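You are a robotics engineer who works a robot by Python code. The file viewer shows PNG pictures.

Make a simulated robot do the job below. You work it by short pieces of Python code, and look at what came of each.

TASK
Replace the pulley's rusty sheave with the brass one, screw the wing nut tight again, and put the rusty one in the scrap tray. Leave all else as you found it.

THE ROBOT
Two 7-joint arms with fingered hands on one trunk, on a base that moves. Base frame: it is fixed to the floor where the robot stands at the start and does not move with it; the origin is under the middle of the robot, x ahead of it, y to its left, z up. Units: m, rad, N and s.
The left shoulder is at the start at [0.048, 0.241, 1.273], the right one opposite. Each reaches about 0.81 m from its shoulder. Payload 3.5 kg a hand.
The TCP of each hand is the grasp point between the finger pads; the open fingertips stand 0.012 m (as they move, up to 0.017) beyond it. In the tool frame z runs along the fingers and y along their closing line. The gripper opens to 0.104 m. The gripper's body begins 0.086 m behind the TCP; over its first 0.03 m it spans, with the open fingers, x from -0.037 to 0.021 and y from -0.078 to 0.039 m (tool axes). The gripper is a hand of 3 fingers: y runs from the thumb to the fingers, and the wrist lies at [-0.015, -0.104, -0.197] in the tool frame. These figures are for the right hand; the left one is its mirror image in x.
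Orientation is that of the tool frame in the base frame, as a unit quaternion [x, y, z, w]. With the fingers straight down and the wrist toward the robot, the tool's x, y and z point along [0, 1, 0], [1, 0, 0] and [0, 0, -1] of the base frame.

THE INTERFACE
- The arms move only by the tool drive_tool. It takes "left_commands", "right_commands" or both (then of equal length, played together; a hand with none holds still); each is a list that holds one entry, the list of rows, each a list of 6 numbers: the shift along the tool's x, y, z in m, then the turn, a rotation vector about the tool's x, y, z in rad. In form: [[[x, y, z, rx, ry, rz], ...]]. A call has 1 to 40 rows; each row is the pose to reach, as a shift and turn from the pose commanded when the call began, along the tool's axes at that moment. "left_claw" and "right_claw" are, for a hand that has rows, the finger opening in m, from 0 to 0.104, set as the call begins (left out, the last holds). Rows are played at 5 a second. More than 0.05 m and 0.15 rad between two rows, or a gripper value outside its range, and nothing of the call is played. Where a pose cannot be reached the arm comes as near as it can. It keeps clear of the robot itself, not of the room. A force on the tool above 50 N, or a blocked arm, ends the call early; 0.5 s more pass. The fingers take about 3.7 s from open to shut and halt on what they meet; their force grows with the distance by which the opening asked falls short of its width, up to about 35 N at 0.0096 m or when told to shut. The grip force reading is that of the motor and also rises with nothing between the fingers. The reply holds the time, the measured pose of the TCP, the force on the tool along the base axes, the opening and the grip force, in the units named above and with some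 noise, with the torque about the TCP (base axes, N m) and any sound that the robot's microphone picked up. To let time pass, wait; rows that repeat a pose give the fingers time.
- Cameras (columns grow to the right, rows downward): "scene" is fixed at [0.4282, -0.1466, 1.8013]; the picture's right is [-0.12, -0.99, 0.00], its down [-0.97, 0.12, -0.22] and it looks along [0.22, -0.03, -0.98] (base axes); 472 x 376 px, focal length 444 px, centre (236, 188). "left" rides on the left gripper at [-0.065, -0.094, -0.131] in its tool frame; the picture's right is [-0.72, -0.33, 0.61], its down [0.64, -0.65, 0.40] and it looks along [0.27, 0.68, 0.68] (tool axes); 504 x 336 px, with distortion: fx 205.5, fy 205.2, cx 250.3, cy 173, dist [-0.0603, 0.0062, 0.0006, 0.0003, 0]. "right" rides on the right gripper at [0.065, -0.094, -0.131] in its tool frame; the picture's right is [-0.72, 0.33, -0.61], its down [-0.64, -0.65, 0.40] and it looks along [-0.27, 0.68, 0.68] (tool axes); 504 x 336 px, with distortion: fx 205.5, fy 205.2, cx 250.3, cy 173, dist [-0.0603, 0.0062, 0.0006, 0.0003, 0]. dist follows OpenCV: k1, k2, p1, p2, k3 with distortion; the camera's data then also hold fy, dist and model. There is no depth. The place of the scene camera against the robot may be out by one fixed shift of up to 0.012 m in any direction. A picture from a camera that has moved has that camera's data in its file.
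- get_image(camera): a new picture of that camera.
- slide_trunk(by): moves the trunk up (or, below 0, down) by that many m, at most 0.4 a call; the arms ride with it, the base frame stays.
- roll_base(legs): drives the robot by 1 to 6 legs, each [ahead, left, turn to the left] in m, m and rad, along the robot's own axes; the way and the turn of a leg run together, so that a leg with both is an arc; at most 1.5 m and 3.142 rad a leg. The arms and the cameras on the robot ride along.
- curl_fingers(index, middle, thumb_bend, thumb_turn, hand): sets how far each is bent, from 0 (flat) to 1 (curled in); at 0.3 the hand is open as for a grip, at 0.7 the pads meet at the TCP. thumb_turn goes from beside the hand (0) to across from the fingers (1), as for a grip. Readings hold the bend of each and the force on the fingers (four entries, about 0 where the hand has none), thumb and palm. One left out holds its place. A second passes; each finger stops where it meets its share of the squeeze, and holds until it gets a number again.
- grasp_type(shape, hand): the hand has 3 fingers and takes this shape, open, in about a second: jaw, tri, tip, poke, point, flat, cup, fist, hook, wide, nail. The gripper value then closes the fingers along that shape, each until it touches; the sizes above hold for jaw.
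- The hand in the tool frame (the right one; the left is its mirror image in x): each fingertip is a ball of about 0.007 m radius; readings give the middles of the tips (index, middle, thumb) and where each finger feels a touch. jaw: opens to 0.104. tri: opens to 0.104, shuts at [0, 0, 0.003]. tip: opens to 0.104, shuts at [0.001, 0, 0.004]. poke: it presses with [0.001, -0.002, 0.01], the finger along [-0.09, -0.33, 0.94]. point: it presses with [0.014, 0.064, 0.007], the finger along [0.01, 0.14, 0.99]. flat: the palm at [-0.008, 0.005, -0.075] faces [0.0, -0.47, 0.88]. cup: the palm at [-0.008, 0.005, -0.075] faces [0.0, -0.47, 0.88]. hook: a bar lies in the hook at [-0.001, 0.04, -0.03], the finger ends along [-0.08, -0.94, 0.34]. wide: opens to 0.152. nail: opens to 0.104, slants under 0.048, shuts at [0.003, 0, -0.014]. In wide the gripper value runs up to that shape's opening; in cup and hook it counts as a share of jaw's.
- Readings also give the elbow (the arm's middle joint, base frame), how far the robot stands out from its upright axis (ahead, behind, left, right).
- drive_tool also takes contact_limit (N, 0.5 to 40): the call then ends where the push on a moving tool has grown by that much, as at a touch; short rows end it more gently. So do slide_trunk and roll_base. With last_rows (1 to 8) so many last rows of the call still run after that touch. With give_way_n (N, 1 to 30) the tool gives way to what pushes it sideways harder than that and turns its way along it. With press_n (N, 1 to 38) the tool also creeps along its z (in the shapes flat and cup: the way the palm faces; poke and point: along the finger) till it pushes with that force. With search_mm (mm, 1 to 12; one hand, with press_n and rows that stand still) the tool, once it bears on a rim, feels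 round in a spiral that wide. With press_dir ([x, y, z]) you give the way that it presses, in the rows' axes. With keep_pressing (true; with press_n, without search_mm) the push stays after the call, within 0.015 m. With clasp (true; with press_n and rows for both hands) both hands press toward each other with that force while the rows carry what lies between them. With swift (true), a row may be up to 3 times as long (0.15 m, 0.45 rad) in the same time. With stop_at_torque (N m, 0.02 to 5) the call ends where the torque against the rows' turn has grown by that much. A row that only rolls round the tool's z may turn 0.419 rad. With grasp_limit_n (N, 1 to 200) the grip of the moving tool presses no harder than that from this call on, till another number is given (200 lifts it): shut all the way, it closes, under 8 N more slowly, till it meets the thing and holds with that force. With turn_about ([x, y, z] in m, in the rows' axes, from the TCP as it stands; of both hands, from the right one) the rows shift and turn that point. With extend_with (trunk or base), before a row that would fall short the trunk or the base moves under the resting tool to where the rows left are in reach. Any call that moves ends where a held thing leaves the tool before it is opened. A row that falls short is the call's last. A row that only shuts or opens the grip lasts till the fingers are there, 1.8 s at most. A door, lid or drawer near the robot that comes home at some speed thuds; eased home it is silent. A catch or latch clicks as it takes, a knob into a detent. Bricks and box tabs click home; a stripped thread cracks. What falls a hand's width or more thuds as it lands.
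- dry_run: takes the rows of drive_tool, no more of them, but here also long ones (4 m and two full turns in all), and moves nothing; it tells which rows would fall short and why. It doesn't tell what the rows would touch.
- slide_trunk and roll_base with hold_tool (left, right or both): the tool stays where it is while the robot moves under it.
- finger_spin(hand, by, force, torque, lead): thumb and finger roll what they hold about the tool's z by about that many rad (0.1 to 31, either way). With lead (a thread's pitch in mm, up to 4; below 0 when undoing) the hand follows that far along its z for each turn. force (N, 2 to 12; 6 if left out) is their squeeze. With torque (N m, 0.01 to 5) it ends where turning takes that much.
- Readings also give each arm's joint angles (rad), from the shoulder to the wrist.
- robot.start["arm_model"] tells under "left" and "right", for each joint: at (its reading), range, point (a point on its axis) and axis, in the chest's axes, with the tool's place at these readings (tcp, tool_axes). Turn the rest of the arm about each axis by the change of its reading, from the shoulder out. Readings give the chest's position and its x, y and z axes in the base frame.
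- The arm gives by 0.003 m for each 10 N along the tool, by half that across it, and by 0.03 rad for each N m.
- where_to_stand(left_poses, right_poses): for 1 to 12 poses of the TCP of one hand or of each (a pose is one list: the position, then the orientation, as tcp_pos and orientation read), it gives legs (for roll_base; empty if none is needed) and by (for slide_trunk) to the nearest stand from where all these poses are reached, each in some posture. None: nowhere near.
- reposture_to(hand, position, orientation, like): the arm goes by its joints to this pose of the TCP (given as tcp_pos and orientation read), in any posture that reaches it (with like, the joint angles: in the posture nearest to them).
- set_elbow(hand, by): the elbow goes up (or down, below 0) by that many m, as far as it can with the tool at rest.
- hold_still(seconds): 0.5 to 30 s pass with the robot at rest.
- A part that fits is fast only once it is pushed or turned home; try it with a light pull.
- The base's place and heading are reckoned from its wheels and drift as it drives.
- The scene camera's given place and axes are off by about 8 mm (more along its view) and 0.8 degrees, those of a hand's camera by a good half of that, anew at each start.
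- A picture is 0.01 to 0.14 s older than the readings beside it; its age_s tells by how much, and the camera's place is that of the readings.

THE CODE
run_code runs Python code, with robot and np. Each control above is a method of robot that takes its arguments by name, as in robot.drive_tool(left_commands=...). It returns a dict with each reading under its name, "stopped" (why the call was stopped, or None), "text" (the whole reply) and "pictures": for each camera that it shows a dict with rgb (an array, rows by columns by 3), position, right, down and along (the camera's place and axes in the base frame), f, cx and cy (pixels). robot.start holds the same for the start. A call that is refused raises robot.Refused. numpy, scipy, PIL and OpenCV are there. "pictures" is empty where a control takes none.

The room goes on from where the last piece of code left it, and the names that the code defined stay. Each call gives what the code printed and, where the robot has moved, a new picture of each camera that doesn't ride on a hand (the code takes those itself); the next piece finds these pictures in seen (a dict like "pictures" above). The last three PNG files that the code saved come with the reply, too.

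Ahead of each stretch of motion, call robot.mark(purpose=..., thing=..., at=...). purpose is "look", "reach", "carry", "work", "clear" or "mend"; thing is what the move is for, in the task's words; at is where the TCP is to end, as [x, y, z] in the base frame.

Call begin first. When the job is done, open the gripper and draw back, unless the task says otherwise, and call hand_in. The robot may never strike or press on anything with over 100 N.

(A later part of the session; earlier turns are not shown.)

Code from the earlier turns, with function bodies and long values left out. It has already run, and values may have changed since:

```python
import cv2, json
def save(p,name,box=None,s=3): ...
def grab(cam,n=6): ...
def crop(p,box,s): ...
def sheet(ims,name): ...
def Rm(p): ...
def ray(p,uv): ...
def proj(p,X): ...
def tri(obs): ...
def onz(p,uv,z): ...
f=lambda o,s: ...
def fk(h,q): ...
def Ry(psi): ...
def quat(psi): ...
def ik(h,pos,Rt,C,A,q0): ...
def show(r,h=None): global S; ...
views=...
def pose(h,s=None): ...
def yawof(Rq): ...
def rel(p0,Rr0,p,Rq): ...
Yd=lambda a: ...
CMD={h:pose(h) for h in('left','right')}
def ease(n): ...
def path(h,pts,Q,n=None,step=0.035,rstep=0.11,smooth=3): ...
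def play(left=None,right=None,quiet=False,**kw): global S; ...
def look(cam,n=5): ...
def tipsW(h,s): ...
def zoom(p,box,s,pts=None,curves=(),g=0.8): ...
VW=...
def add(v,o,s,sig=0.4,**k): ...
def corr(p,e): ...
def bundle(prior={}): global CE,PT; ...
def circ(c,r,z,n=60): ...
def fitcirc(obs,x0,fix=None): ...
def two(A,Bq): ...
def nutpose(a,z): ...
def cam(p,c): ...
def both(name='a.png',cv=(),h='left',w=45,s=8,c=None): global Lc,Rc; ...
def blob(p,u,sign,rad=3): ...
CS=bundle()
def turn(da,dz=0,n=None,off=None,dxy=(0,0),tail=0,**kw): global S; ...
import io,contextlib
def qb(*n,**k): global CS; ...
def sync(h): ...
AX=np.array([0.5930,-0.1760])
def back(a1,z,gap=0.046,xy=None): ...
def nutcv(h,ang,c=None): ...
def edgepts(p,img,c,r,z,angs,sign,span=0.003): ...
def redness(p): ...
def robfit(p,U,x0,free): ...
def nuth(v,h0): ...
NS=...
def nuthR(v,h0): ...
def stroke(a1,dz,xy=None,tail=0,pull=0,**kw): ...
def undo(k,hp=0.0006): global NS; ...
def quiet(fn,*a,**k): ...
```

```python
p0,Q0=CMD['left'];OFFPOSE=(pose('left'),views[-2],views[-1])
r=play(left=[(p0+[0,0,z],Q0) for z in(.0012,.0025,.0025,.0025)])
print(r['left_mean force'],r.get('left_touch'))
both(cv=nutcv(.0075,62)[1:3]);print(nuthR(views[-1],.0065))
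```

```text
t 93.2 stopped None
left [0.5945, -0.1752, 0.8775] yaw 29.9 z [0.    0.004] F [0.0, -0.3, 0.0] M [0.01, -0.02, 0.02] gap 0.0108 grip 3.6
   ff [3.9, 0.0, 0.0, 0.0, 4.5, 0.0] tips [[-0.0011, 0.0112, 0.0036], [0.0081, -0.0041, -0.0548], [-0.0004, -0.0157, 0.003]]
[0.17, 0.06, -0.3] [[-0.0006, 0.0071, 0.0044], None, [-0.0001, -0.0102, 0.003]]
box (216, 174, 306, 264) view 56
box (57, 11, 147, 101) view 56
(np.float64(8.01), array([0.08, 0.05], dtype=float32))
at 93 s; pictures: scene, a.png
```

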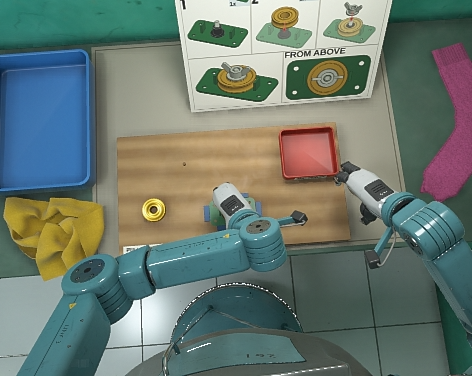

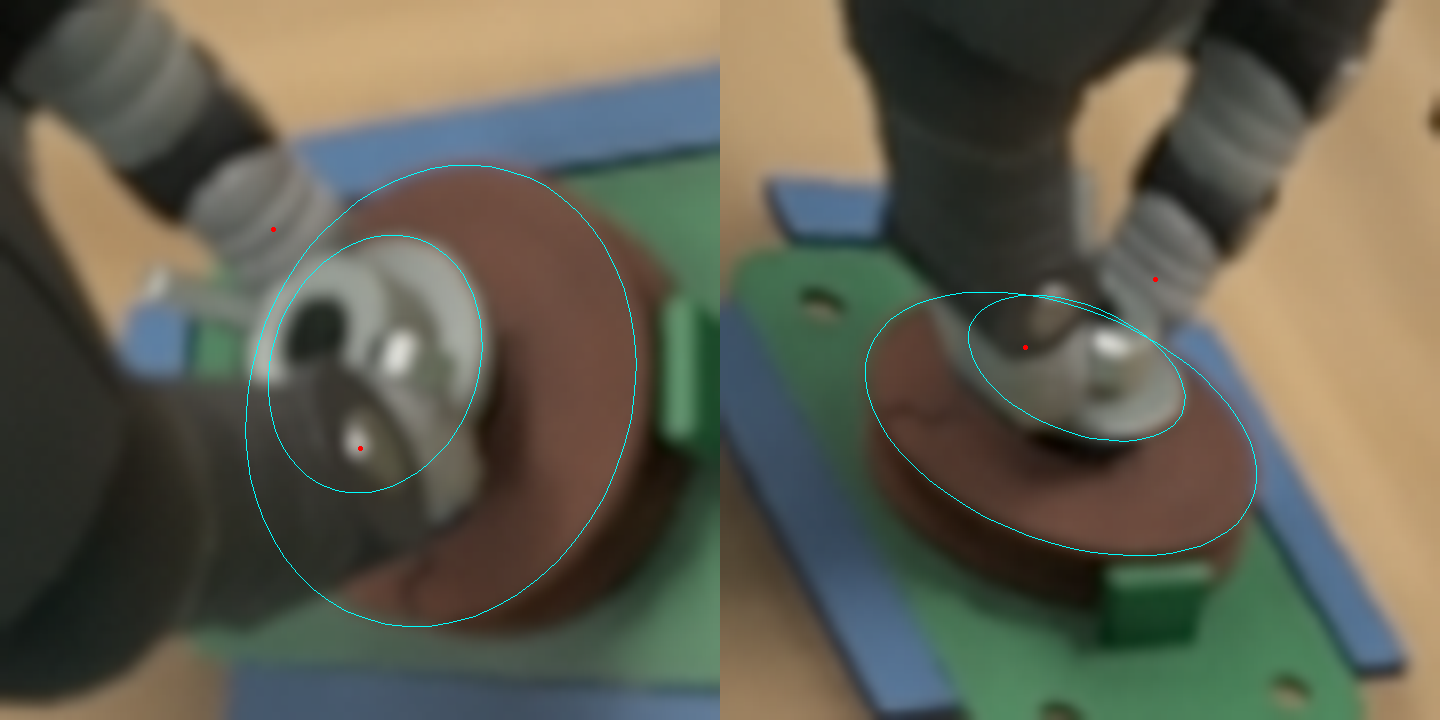

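```python
FREE=(pose('left'),views[-2],views[-1],CMD['left'])
robot.mark(purpose='carry',thing='wing nut',at=[0.61,0.13,0.94])
p0,Q0=CMD['left']
up=[(p0+[0,0,z],Q0) for z in(.003,.007,.013)]
CMD['left']=up[-1];rest=path('left',[p0+[0,0,0.07],[0.61,0.13,0.94]],Yd(-65),n=15);CMD['left']=(p0,Q0)
lt=up+rest
OR=np.array([-0.0012,0,0])
def rpose(c,a,z):Q=Yd(a);return np.r_[c[:2],z]-Q@OR,Q
pp,Q=rpose(AX,20,0.895)
rt=[CMD['right']]*7+path('right',[pp+[0,-0.02,0.04],pp],Q,n=11)
r=play(left=lt,right=rt)
both(h='right',cv=[circ(AX,.0248,.853)])
save(Lc,'l.png',s=2);save(Rc,'r.png',s=2)
```

```text
t 97.3 stopped None
left [0.6121, 0.1313, 0.9413] yaw -64.8 z [0.002 0.002] F [0.5, 0.9, -0.5] M [0.0, -0.01, -0.03] gap 0.0108 grip 3.4
   ff [4.3, 0.0, 0.0, 0.0, 4.5, 0.1] tips [[-0.0011, 0.0112, 0.0036], [0.0093, -0.0036, -0.0584], [-0.0004, -0.0152, 0.0024]]
t 97.3 stopped None
right [0.5909, -0.1745, 0.8959] yaw 20.1 z [-0.004 -0.002] F [-0.4, -0.2, -0.1] M [0.0, 0.0, 0.01] gap 0.0703 grip 0.0
   ff [0.1, 0.0, 0.0, 0.0, 0.0, 0.0] tips [[0.0057, 0.0424, 0.0041], [-0.0111, 0.0411, 0.0041], [0.0001, -0.0434, 0.0034]]
box (240, 12, 330, 102) view 58
box (182, 186, 272, 276) view 58
at 97 s; pictures: scene, a.png, l.png, r.png
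```

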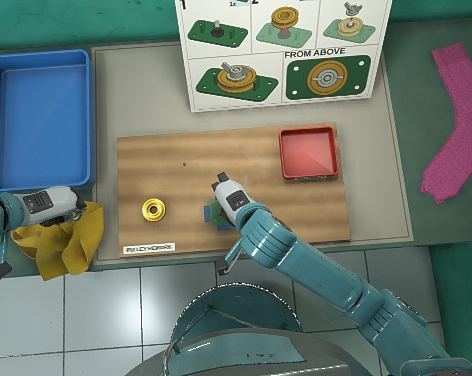

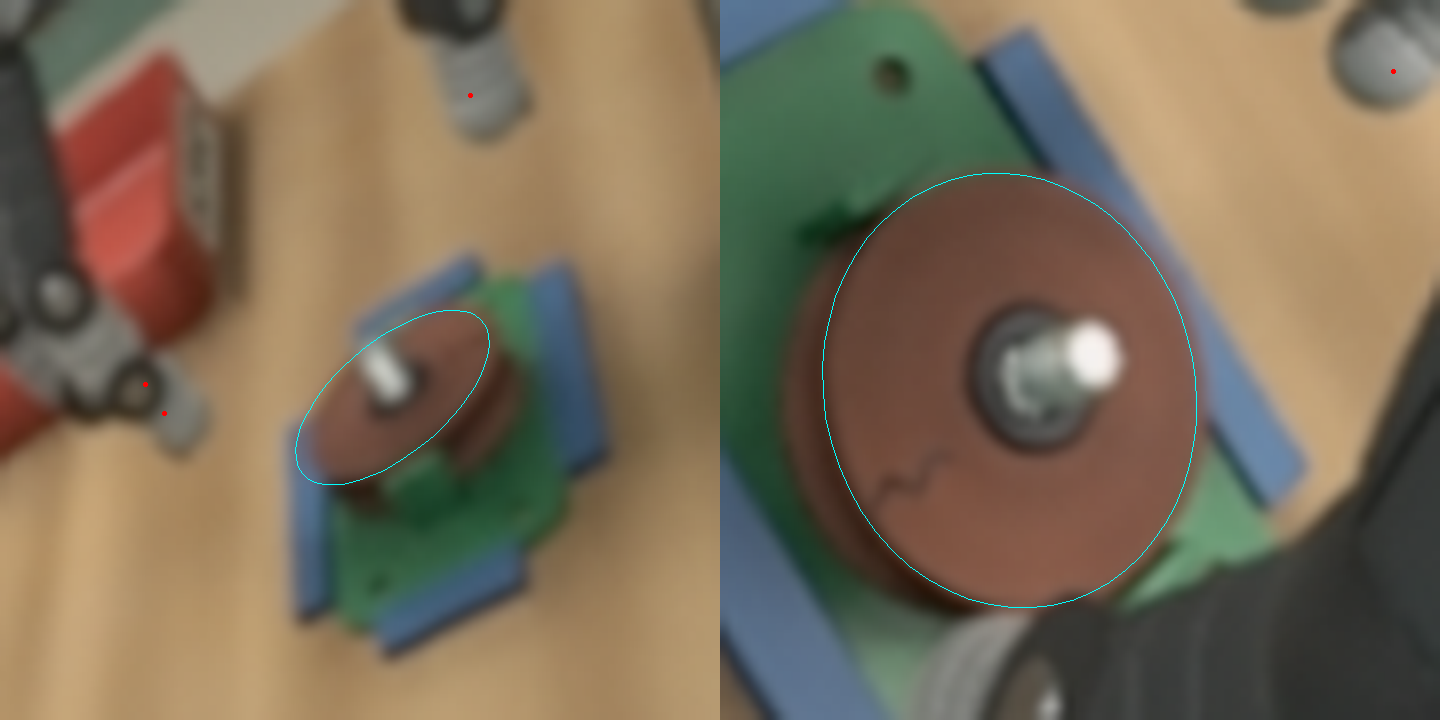

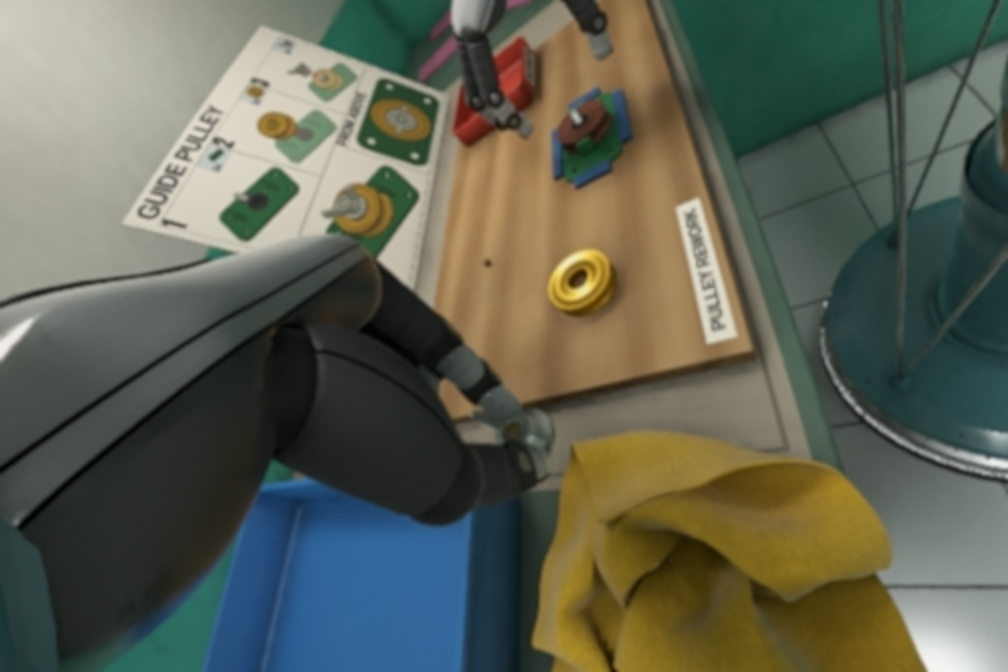

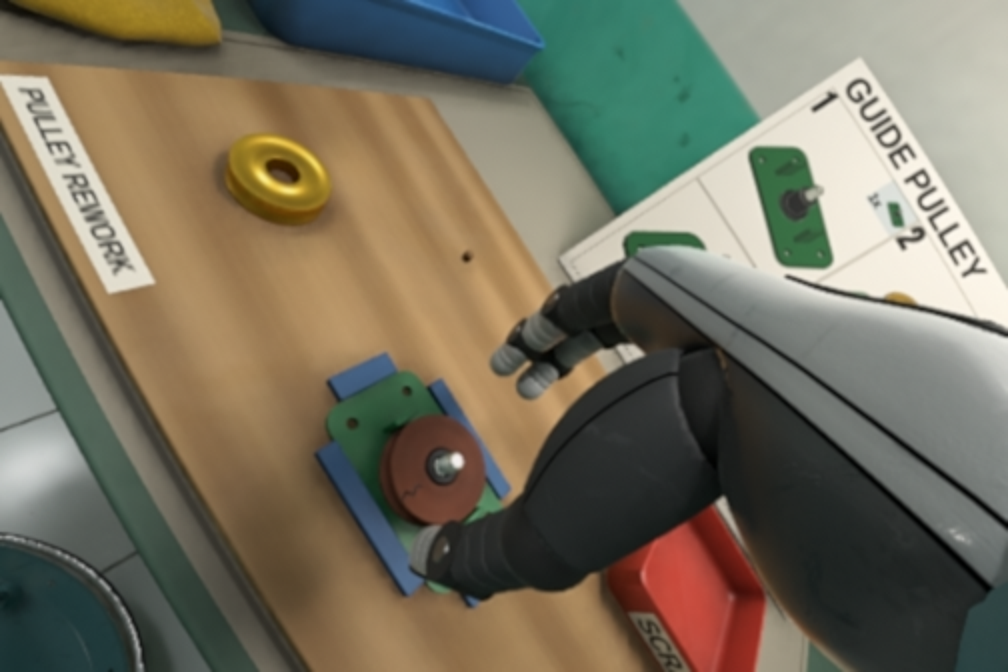

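```python
VW['L6']=views[56];VW['R6']=views[57]
add('R6',(182,186),8,stud3=(373,355),c2=(308,25),c1=(590,466));add('R6',(182,186),8,0.7,TL=(171,76))
add('R6',(0,0),2,brass=(283,173),spot=(467,257),c6=(319,453),c5=(411,594),kTL=(861,58))
add('L6',(240,12),8,stud3=(372,355),c5=(567,258),c6=(608,452),c2=(299,612),c4=(473,252))
add('L6',(0,0),2,brass=(579,279),spot=(487,263),kTL=(123,221),kTR=(263,26))
add('P',(0,0),3,1.0,t1=(839,392),t2=(1001,382),t3=(1013,523),t4=(850,536))
add('L2',(0,0),3,1.5,t1=(901,233),t2=(1102,37),t3=(1321,72),t4=(1040,333))
qb('stud2','stud3','brass','spot','t1','t2','t3','t4','c1','c6');print(CE)
def rim(p,c,z,angs,img=None,sign=-1,r=.025,free=[0,1]):
    x=np.array([*c[:2],z,r])
    for _ in range(2):
        U=edgepts(p,redness(p) if img is None else img,x,r,z,angs,sign);x,e=robfit(p,U,x,free)
    return x,e
Rc=cam(views[57]['p'],'right');Lc=cam(views[56]['p'],'left')
print('stud by right cam',onz(Rc,f((182,186),8)(373,355),PT['stud3'][2]),onz(Rc,f((182,186),8)(312,378),0.853))
Bc=PT['brass'];cv=[circ(Bc,.025,Bc[2]),circ(Bc,.025,Bc[2]-.014),circ(Bc,.0078,Bc[2])]
sheet([zoom(CS['L6'],(265,115,315,165),10,curves=cv),zoom(CS['R6'],(108,60,170,118),9,curves=cv),zoom(Lc,(216,184,286,244),8)],'a.png')
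```

```text
{'stud2': array([ 0.5931, -0.1754,  0.8658]), 'stud3': array([ 0.5936, -0.1766,  0.8646]), 'brass': array([ 0.6164, -0.008 ,  0.8471]), 'spot': array([ 0.7129, -0.0831,  0.8362]), 't1': array([ 0.7561, -0.3035,  0.8569]), 't2': array([ 0.7489, -0.422 ,  0.8582]), 't3': array([ 0.6409, -0.4085,  0.8669]), 't4': array([ 0.6448, -0.2932,  0.865 ]), 'c1': array([ 0.6285, -0.2147,  0.8387]), 'c6': array([ 0.5566, -0.1389,  0.8382])}
{'scene': array([ 0.0067, -0.0007,  0.0116, -0.0011,  0.0091,  0.0082]), 'left': array([0.0016, 0.0022, 0.0104, 0.0012, 0.0015, 0.0048]), 'right': array([ 0.0003, -0.0043,  0.0124, -0.0032, -0.0013,  0.0023])}
stud by right cam [ 0.5944 -0.1767  0.8646] [ 0.5934 -0.1763  0.853 ]
at 97 s; pictures: a.png
```

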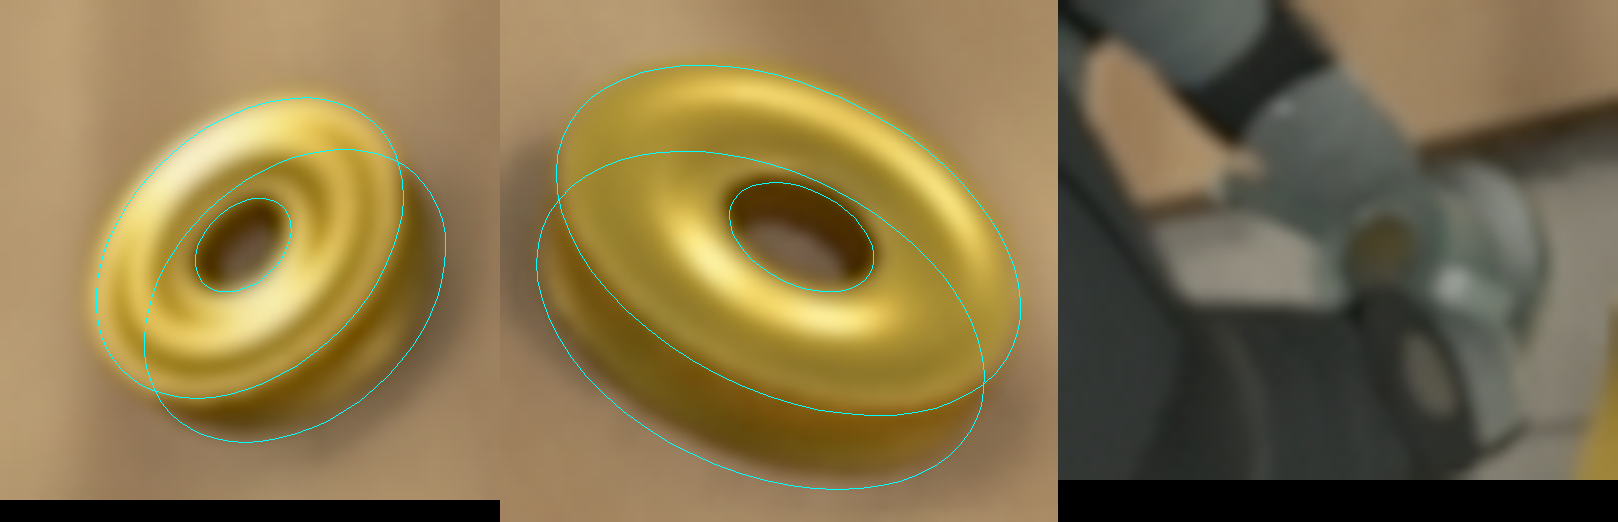

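```python
CMD['right']=(CMD['right'][0]+[-0.0012,0.0003,0.0008],CMD['right'][1])
AXR=np.array([0.5934,-0.1762])
pp,Q=rpose(AXR,20,0.8512)
robot.mark(purpose='reach',thing='rusty sheave',at=list(pp))
r=play(right=path('right',[pp+[0,0,0.02],pp],Q,n=6),right_claw=0.066)
r=play(right=[(pp,Q)]*2,right_claw=0.0,grasp_limit_n=12)
print(r.get('right_touch'),r['right_mean force'])
both(h='right',cv=[circ(AXR,.025,.853)],c=np.r_[AXR,.85],w=50,s=7)
```

```text
t 98.8 stopped None
right [0.5952, -0.1738, 0.8526] yaw 20.1 z [-0.002  0.001] F [-0.6, -1.2, 2.4] M [0.08, -0.15, 0.03] gap 0.0659 grip 0.2
   ff [3.4, 0.1, 0.0, 0.0, 0.0, 0.0] tips [[0.0058, 0.0398, 0.0042], [-0.0107, 0.0403, 0.0047], [0.0, -0.0406, 0.0033]]
t 101.1 stopped None
right [0.5934, -0.175, 0.8526] yaw 20.1 z [-0.004  0.001] F [-1.0, 0.8, 2.9] M [-0.03, 0.06, -0.01] gap 0.0439 grip 11.6
   ff [8.7, 0.0, 0.0, 0.0, 10.9, 0.1] tips [[0.0067, 0.0258, 0.0036], [-0.0114, 0.0301, 0.003], [-0.0001, -0.0311, 0.0029]]
[[0.004, 0.0223, 0.0035], None, [-0.0012, -0.0275, 0.0044]] [-0.33, -0.12, 3.84]
box (241, 13, 341, 113) view 60
box (194, 175, 294, 275) view 60
at 101 s; pictures: scene, a.png
```

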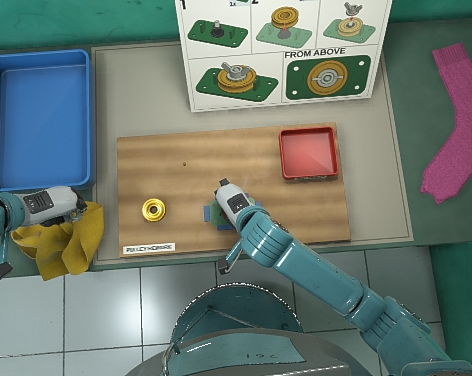

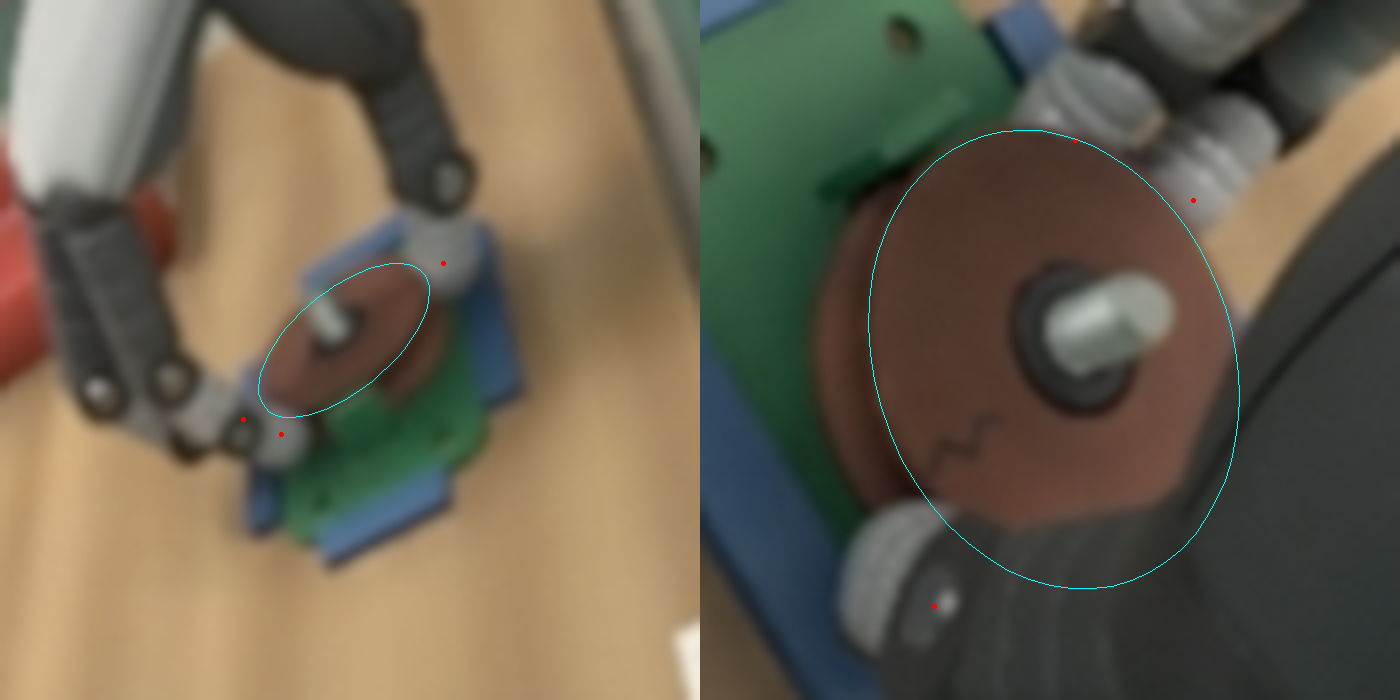

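```python
SEAT=(pose('right'),views[-2],views[-1],CMD['right'])
TRC=np.array([0.697,-0.357])
robot.mark(purpose='carry',thing='rusty sheave',at=[0.697,-0.357,0.853])
p0,Q0=CMD['right']
r=play(right=[(p0+[0,0,z],Q0) for z in(.0012,.002,.004,.008,.014,.021,.029,.037,.042)],right_claw=0.0,grasp_limit_n=18)
print(r.get('right_touch'))
both(h='right',c=np.r_[AXR,.87],w=60,s=6)
```

```text
t 103.3 stopped None
right [0.5944, -0.1747, 0.8921] yaw 20.1 z [-0.004  0.001] F [0.2, 1.3, -1.6] M [0.0, 0.02, 0.0] gap 0.0406 grip 17.6
   ff [14.7, 2.6, 0.1, 0.0, 17.4, 0.1] tips [[0.0067, 0.0258, 0.0036], [-0.0122, 0.0278, 0.0036], [0.0006, -0.0288, 0.0036]]
[[0.0037, 0.0235, 0.0042], [-0.0101, 0.0232, 0.0033], [-0.0011, -0.0248, 0.0034]]
box (225, -6, 345, 114) view 62
box (170, 171, 290, 291) view 62
at 103 s; pictures: scene, a.png
```

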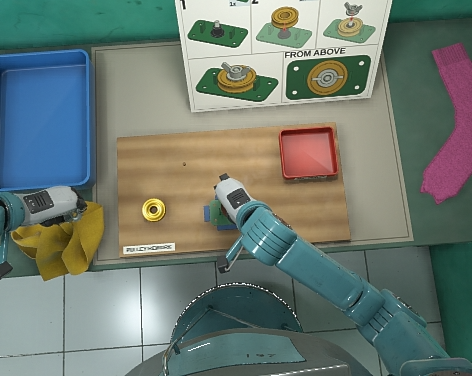

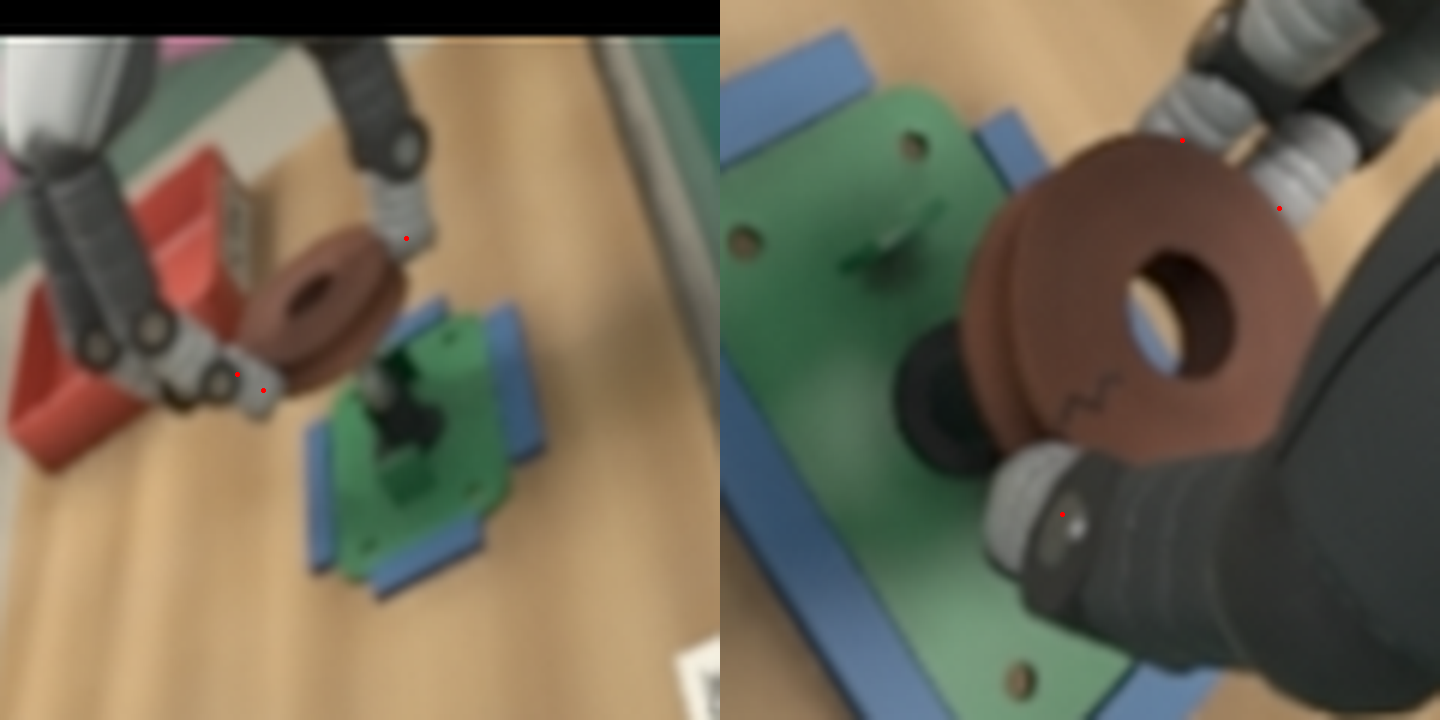

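```python
HELD=(pose('right'),views[-2],views[-1])
c=TRC+[-0.004,-0.003]
r=play(right=path('right',[[0.62,-0.22,0.915],np.r_[c,0.915],np.r_[c,0.862]],Yd(32),n=11))
r=play(right=[(np.r_[c,z],Yd(32)) for z in(.858,.855,.8525,.8505,.849,.8475,.846)],contact_limit=2.5)
both(h='right',c=np.r_[c,.85],w=80,s=4)
```

```text
t 105.9 stopped None
right [0.6959, -0.36, 0.8617] yaw 32.1 z [0.006 0.003] F [-0.3, 0.3, -1.2] M [0.02, 0.02, 0.01] gap 0.0403 grip 17.7
   ff [14.6, 2.6, 0.0, 0.0, 17.3, 0.0] tips [[0.0067, 0.0258, 0.0036], [-0.0122, 0.0278, 0.0036], [0.0006, -0.0288, 0.0036]]
t 107.7 stopped stopped in row 7 (right hand): the force on the tool changed by as much as was asked; the commanded pose now lies on the row's line, as far along as the tool got
right [0.6941, -0.3589, 0.8523] yaw 32.0 z [0.006 0.003] F [0.3, -1.2, -0.1] M [0.01, -0.02, 0.0] gap 0.0395 grip 17.9
   ff [15.5, 2.4, 0.0, 0.0, 17.1, 0.1] tips [[0.0072, 0.025, 0.004], [-0.0122, 0.0278, 0.0036], [-0.0002, -0.0303, 0.0029]]
box (169, -35, 329, 125) view 64
box (164, 142, 324, 302) view 64
at 108 s; pictures: scene, a.png
```

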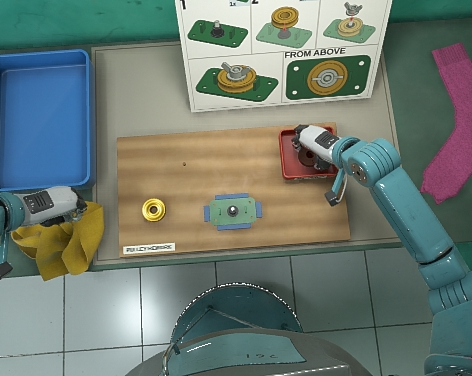

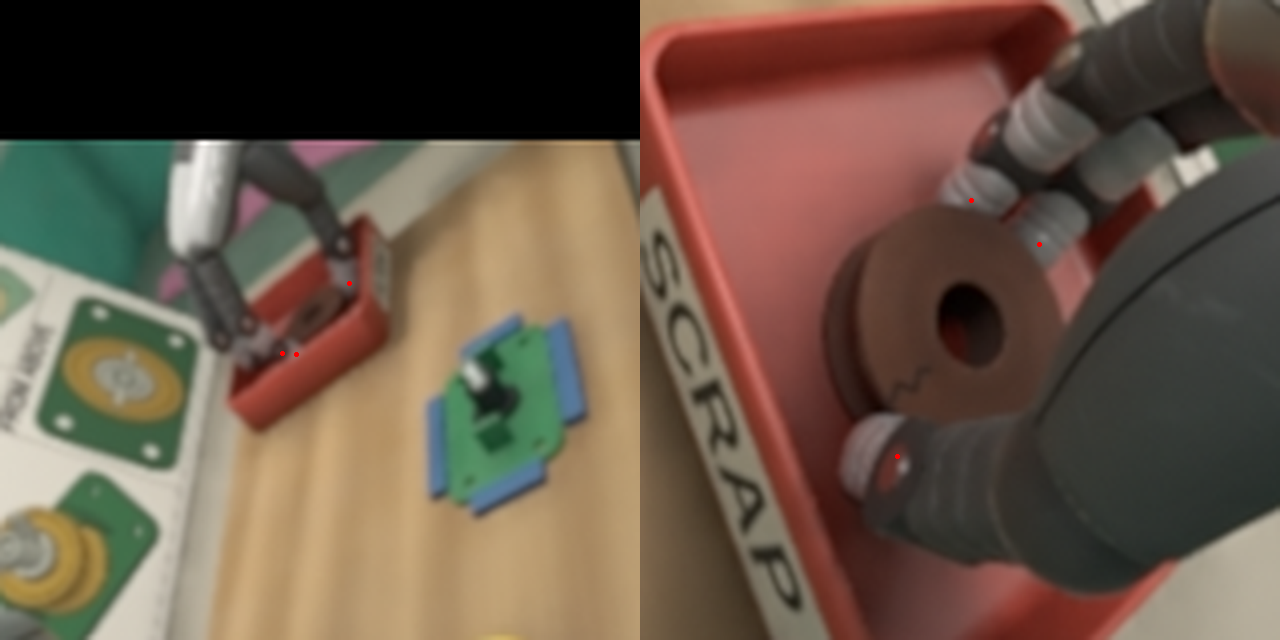

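```python
Bc=PT['brass'].copy()
CMD['right']=(pose('right')[0],Yd(32))
p0,Q0=CMD['right']
up=[(p0+[0,0,z],Q0) for z in(.0002,.0005,.001,.005,.016)]
pp,Q=rpose(Bc,25,0.885)
CMD['right']=up[-1];rest=path('right',[p0+[0,0,0.085],pp+[0,-0.01,0.04],pp],Q,n=13);CMD['right']=(p0,Q0)
d=robot.dry_run(right_commands=[[rel(p0,Q0,p,q) for p,q in up+rest+[rpose(Bc,25,0.849)]]])['text'];print(d)
if d.startswith('every'):
    robot.mark(purpose='clear',thing='rusty sheave',at=list(up[-1][0]))
    r=play(right=up,right_claw=0.062)
    robot.mark(purpose='reach',thing='brass sheave',at=list(rpose(Bc,25,0.85)[0]))
    r=play(right=rest,right_claw=0.068)
    both(h='right',c=Bc,cv=[circ(Bc,.025,Bc[2])],w=55,s=6)
```

```text
every row is in reach
right fingertips at the last pose, as now bent (base frame): [[0.636, 0.01, 0.843], [0.645, -0.006, 0.844], [0.588, -0.02, 0.844]]
t 110.0 stopped None
right [0.6947, -0.3599, 0.8663] yaw 32.0 z [0.    0.004] F [0.1, -0.4, -0.2] M [0.03, -0.01, 0.0] gap 0.0627 grip 0.0
   ff [0.1, 0.0, 0.0, 0.1, 0.0, 0.1] tips [[0.0057, 0.0391, 0.0039], [-0.0108, 0.0379, 0.0043], [0.0001, -0.0393, 0.0027]]
t 113.1 stopped None
right [0.6152, -0.0082, 0.8833] yaw 25.1 z [0. 0.] F [-0.5, -0.6, -0.9] M [0.0, 0.02, 0.04] gap 0.0683 grip 0.0
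   ff [0.0, 0.0, 0.1, 0.1, 0.1, 0.1] tips [[0.0066, 0.0407, 0.0038], [-0.0107, 0.0407, 0.0041], [0.0001, -0.0418, 0.0028]]
box (234, 85, 344, 195) view 66
box (167, 177, 277, 287) view 66
at 113 s; pictures: scene, a.png
```

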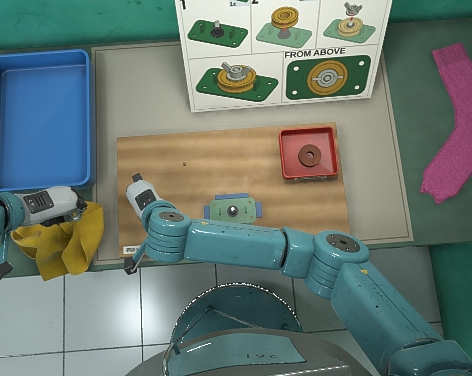

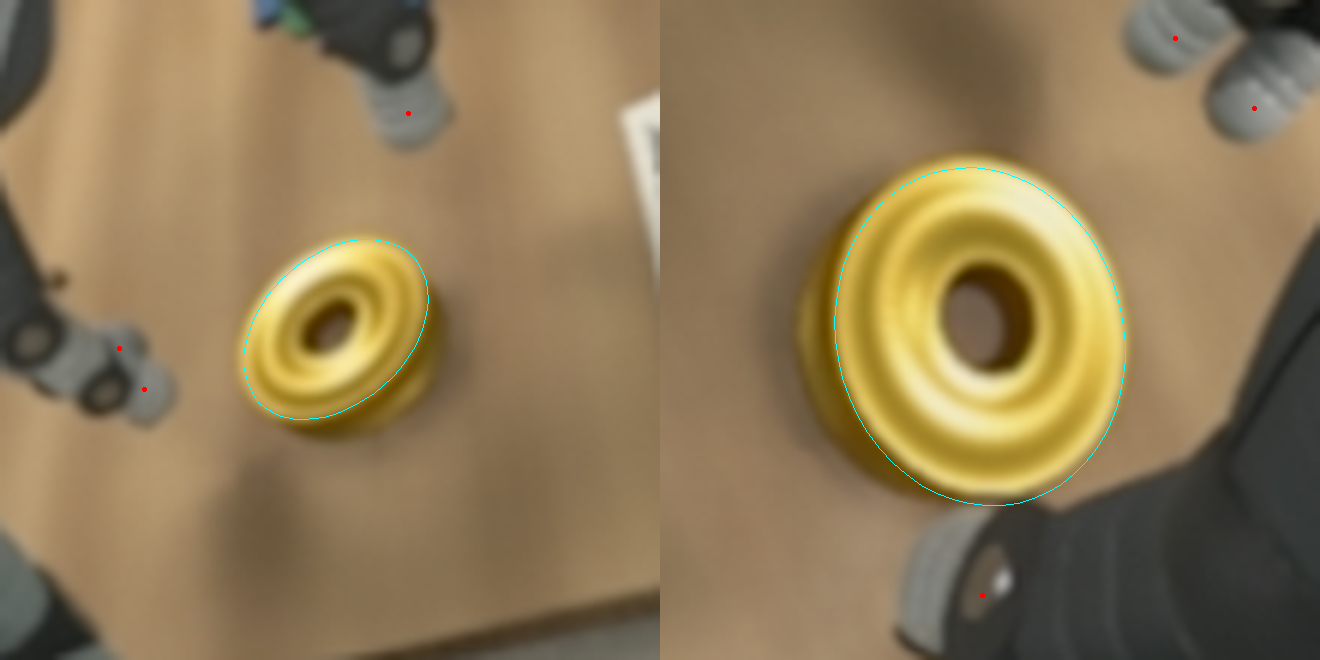

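```python
X,e=tri([(Lc,f((234,85),6)(329,327)),(Rc,f((167,177),6)(326,317))]);print(X,e)
Bc=onz(Rc,f((167,177),6)(326,317),X[2]);print(Bc)
m=pose('right')[0];CMD['right']=(0.3*CMD['right'][0]+0.7*m,CMD['right'][1])
OR=np.array([-0.002,-0.0005,0])
pp,Q=rpose(Bc,25,0.8495)
r=play(right=[(pp+[0,0,z],Q) for z in(.027,.019,.011,.005,.002,0)],right_claw=0.06)
both(h='right',c=Bc,cv=[circ(Bc,.025,Bc[2])],w=55,s=6)
```

```text
[ 0.6155 -0.0059  0.8497] [array([0.3, 0. ]), array([ 0.4, -0.2])]
[ 0.6151 -0.0058  0.8497]
t 114.7 stopped None
right [0.6143, -0.0042, 0.8485] yaw 25.1 z [0. 0.] F [1.1, 0.5, 0.2] M [0.02, 0.0, -0.03] gap 0.0612 grip 0.1
   ff [0.0, 0.0, 0.0, 0.1, 0.0, 0.1] tips [[0.0055, 0.0382, 0.0041], [-0.0103, 0.0364, 0.0042], [0.0001, -0.0385, 0.0032]]
box (235, 84, 345, 194) view 68
box (193, 169, 303, 279) view 68
at 115 s; pictures: scene, a.png
```

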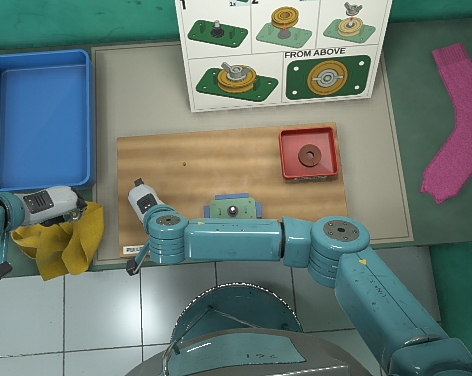

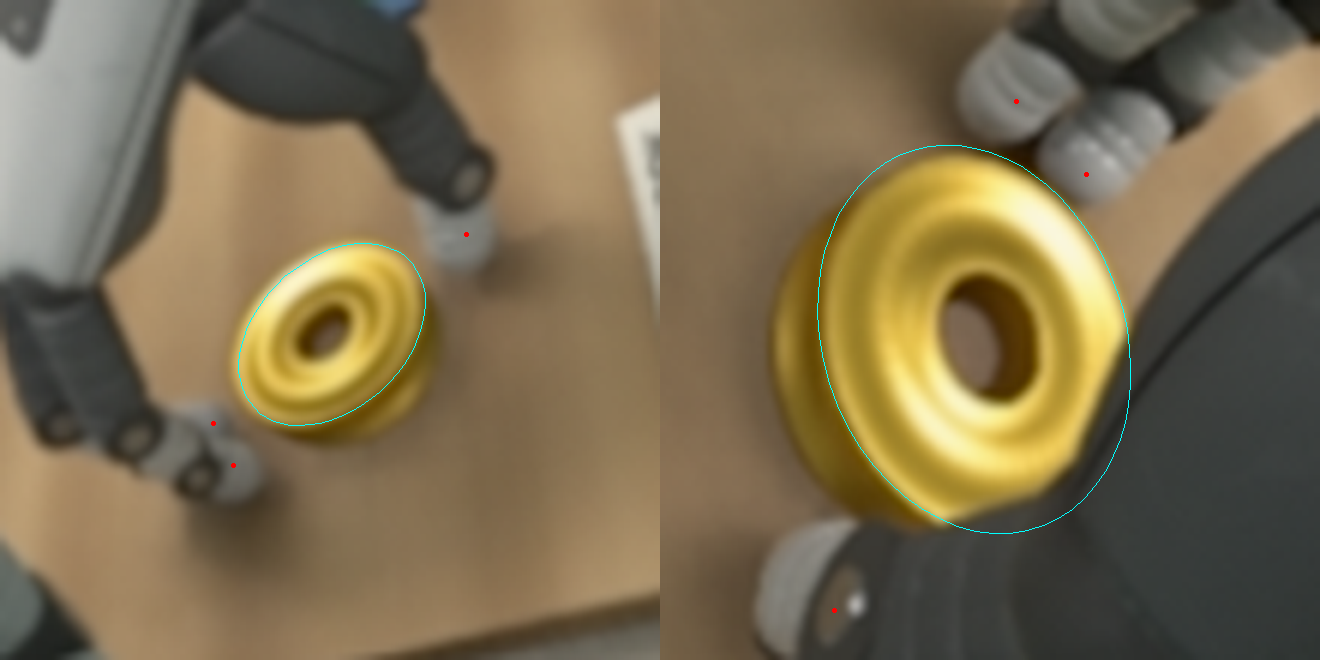

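```python
r=play(right=[CMD['right']]*2,right_claw=0.0,grasp_limit_n=20);print(r.get('right_touch'))
if r['right_finger_gap']>0.033 and r['right_grip_force']>8:
    pp,Q=rpose(AXR,20,0.887)
    robot.mark(purpose='carry',thing='brass sheave',at=list(rpose(AXR,20,0.853)[0]))
    p0,Q0=CMD['right']
    r=play(right=[(p0+[0,0,.004],Q0)]+path('right',[p0+[0,0,0.07],pp+[0,0,0.03],pp],Q,n=11));print(r.get('right_touch'))
both(h='right',c=np.r_[AXR,.87],w=60,s=6)
```

```text
t 116.4 stopped None
right [0.6135, -0.0024, 0.8489] yaw 25.2 z [0. 0.] F [0.4, 0.1, -0.4] M [0.01, -0.04, -0.02] gap 0.0389 grip 19.8
   ff [11.2, 7.0, 0.0, 0.0, 18.3, 0.0] tips [[0.0062, 0.0259, 0.004], [-0.011, 0.0274, 0.0036], [0.0007, -0.0284, 0.0028]]
[[0.0045, 0.0221, 0.0042], [-0.0095, 0.0233, 0.0043], [-0.0015, -0.0237, 0.0033]]
t 119.3 stopped None
right [0.5931, -0.1736, 0.8874] yaw 20.0 z [ 0.002 -0.001] F [-1.6, -0.3, -1.0] M [0.0, 0.01, -0.03] gap 0.0382 grip 19.9
   ff [11.5, 7.0, 0.0, 0.0, 18.3, 0.0] tips [[0.0062, 0.0259, 0.004], [-0.011, 0.0274, 0.0036], [0.0006, -0.0281, 0.003]]
[[0.0047, 0.0219, 0.004], [-0.011, 0.0238, 0.0042], [-0.0007, -0.0245, 0.0026]]
box (225, -6, 345, 114) view 70
box (175, 168, 295, 288) view 70
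at 119 s; pictures: scene, a.png
```

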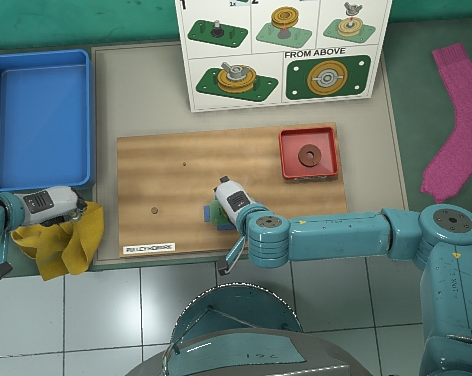

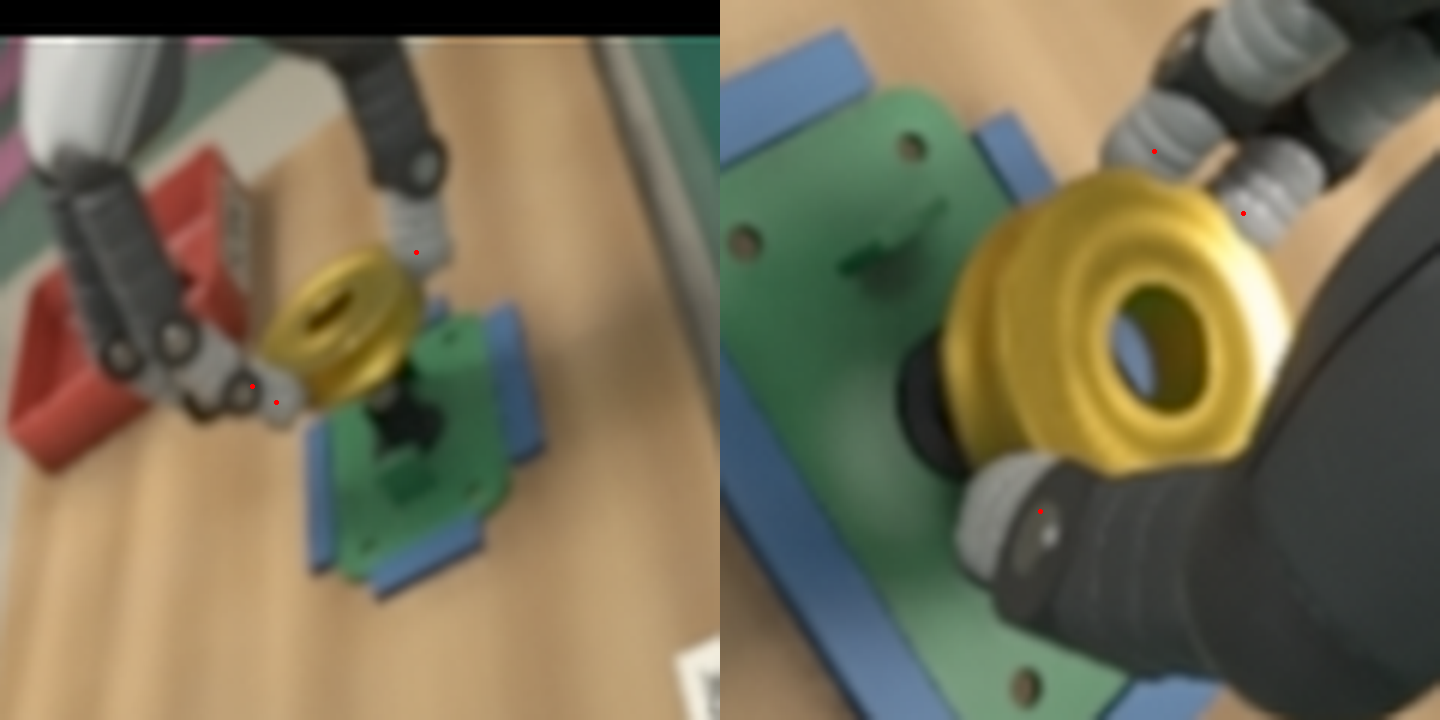

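```python
sheet([zoom(views[69]['p'],(205,185,280,260),10),zoom(views[61]['p'],(205,185,280,260),10)],'r.png')
sheet([zoom(views[68]['p'],(258,22,308,72),14),zoom(views[60]['p'],(258,22,308,72),14)],'l.png')
Ps=grab('scene');crop(Ps,(135,150,215,230),8).save('a.png')
```

```text
at 119 s; pictures: r.png, l.png, a.png
```

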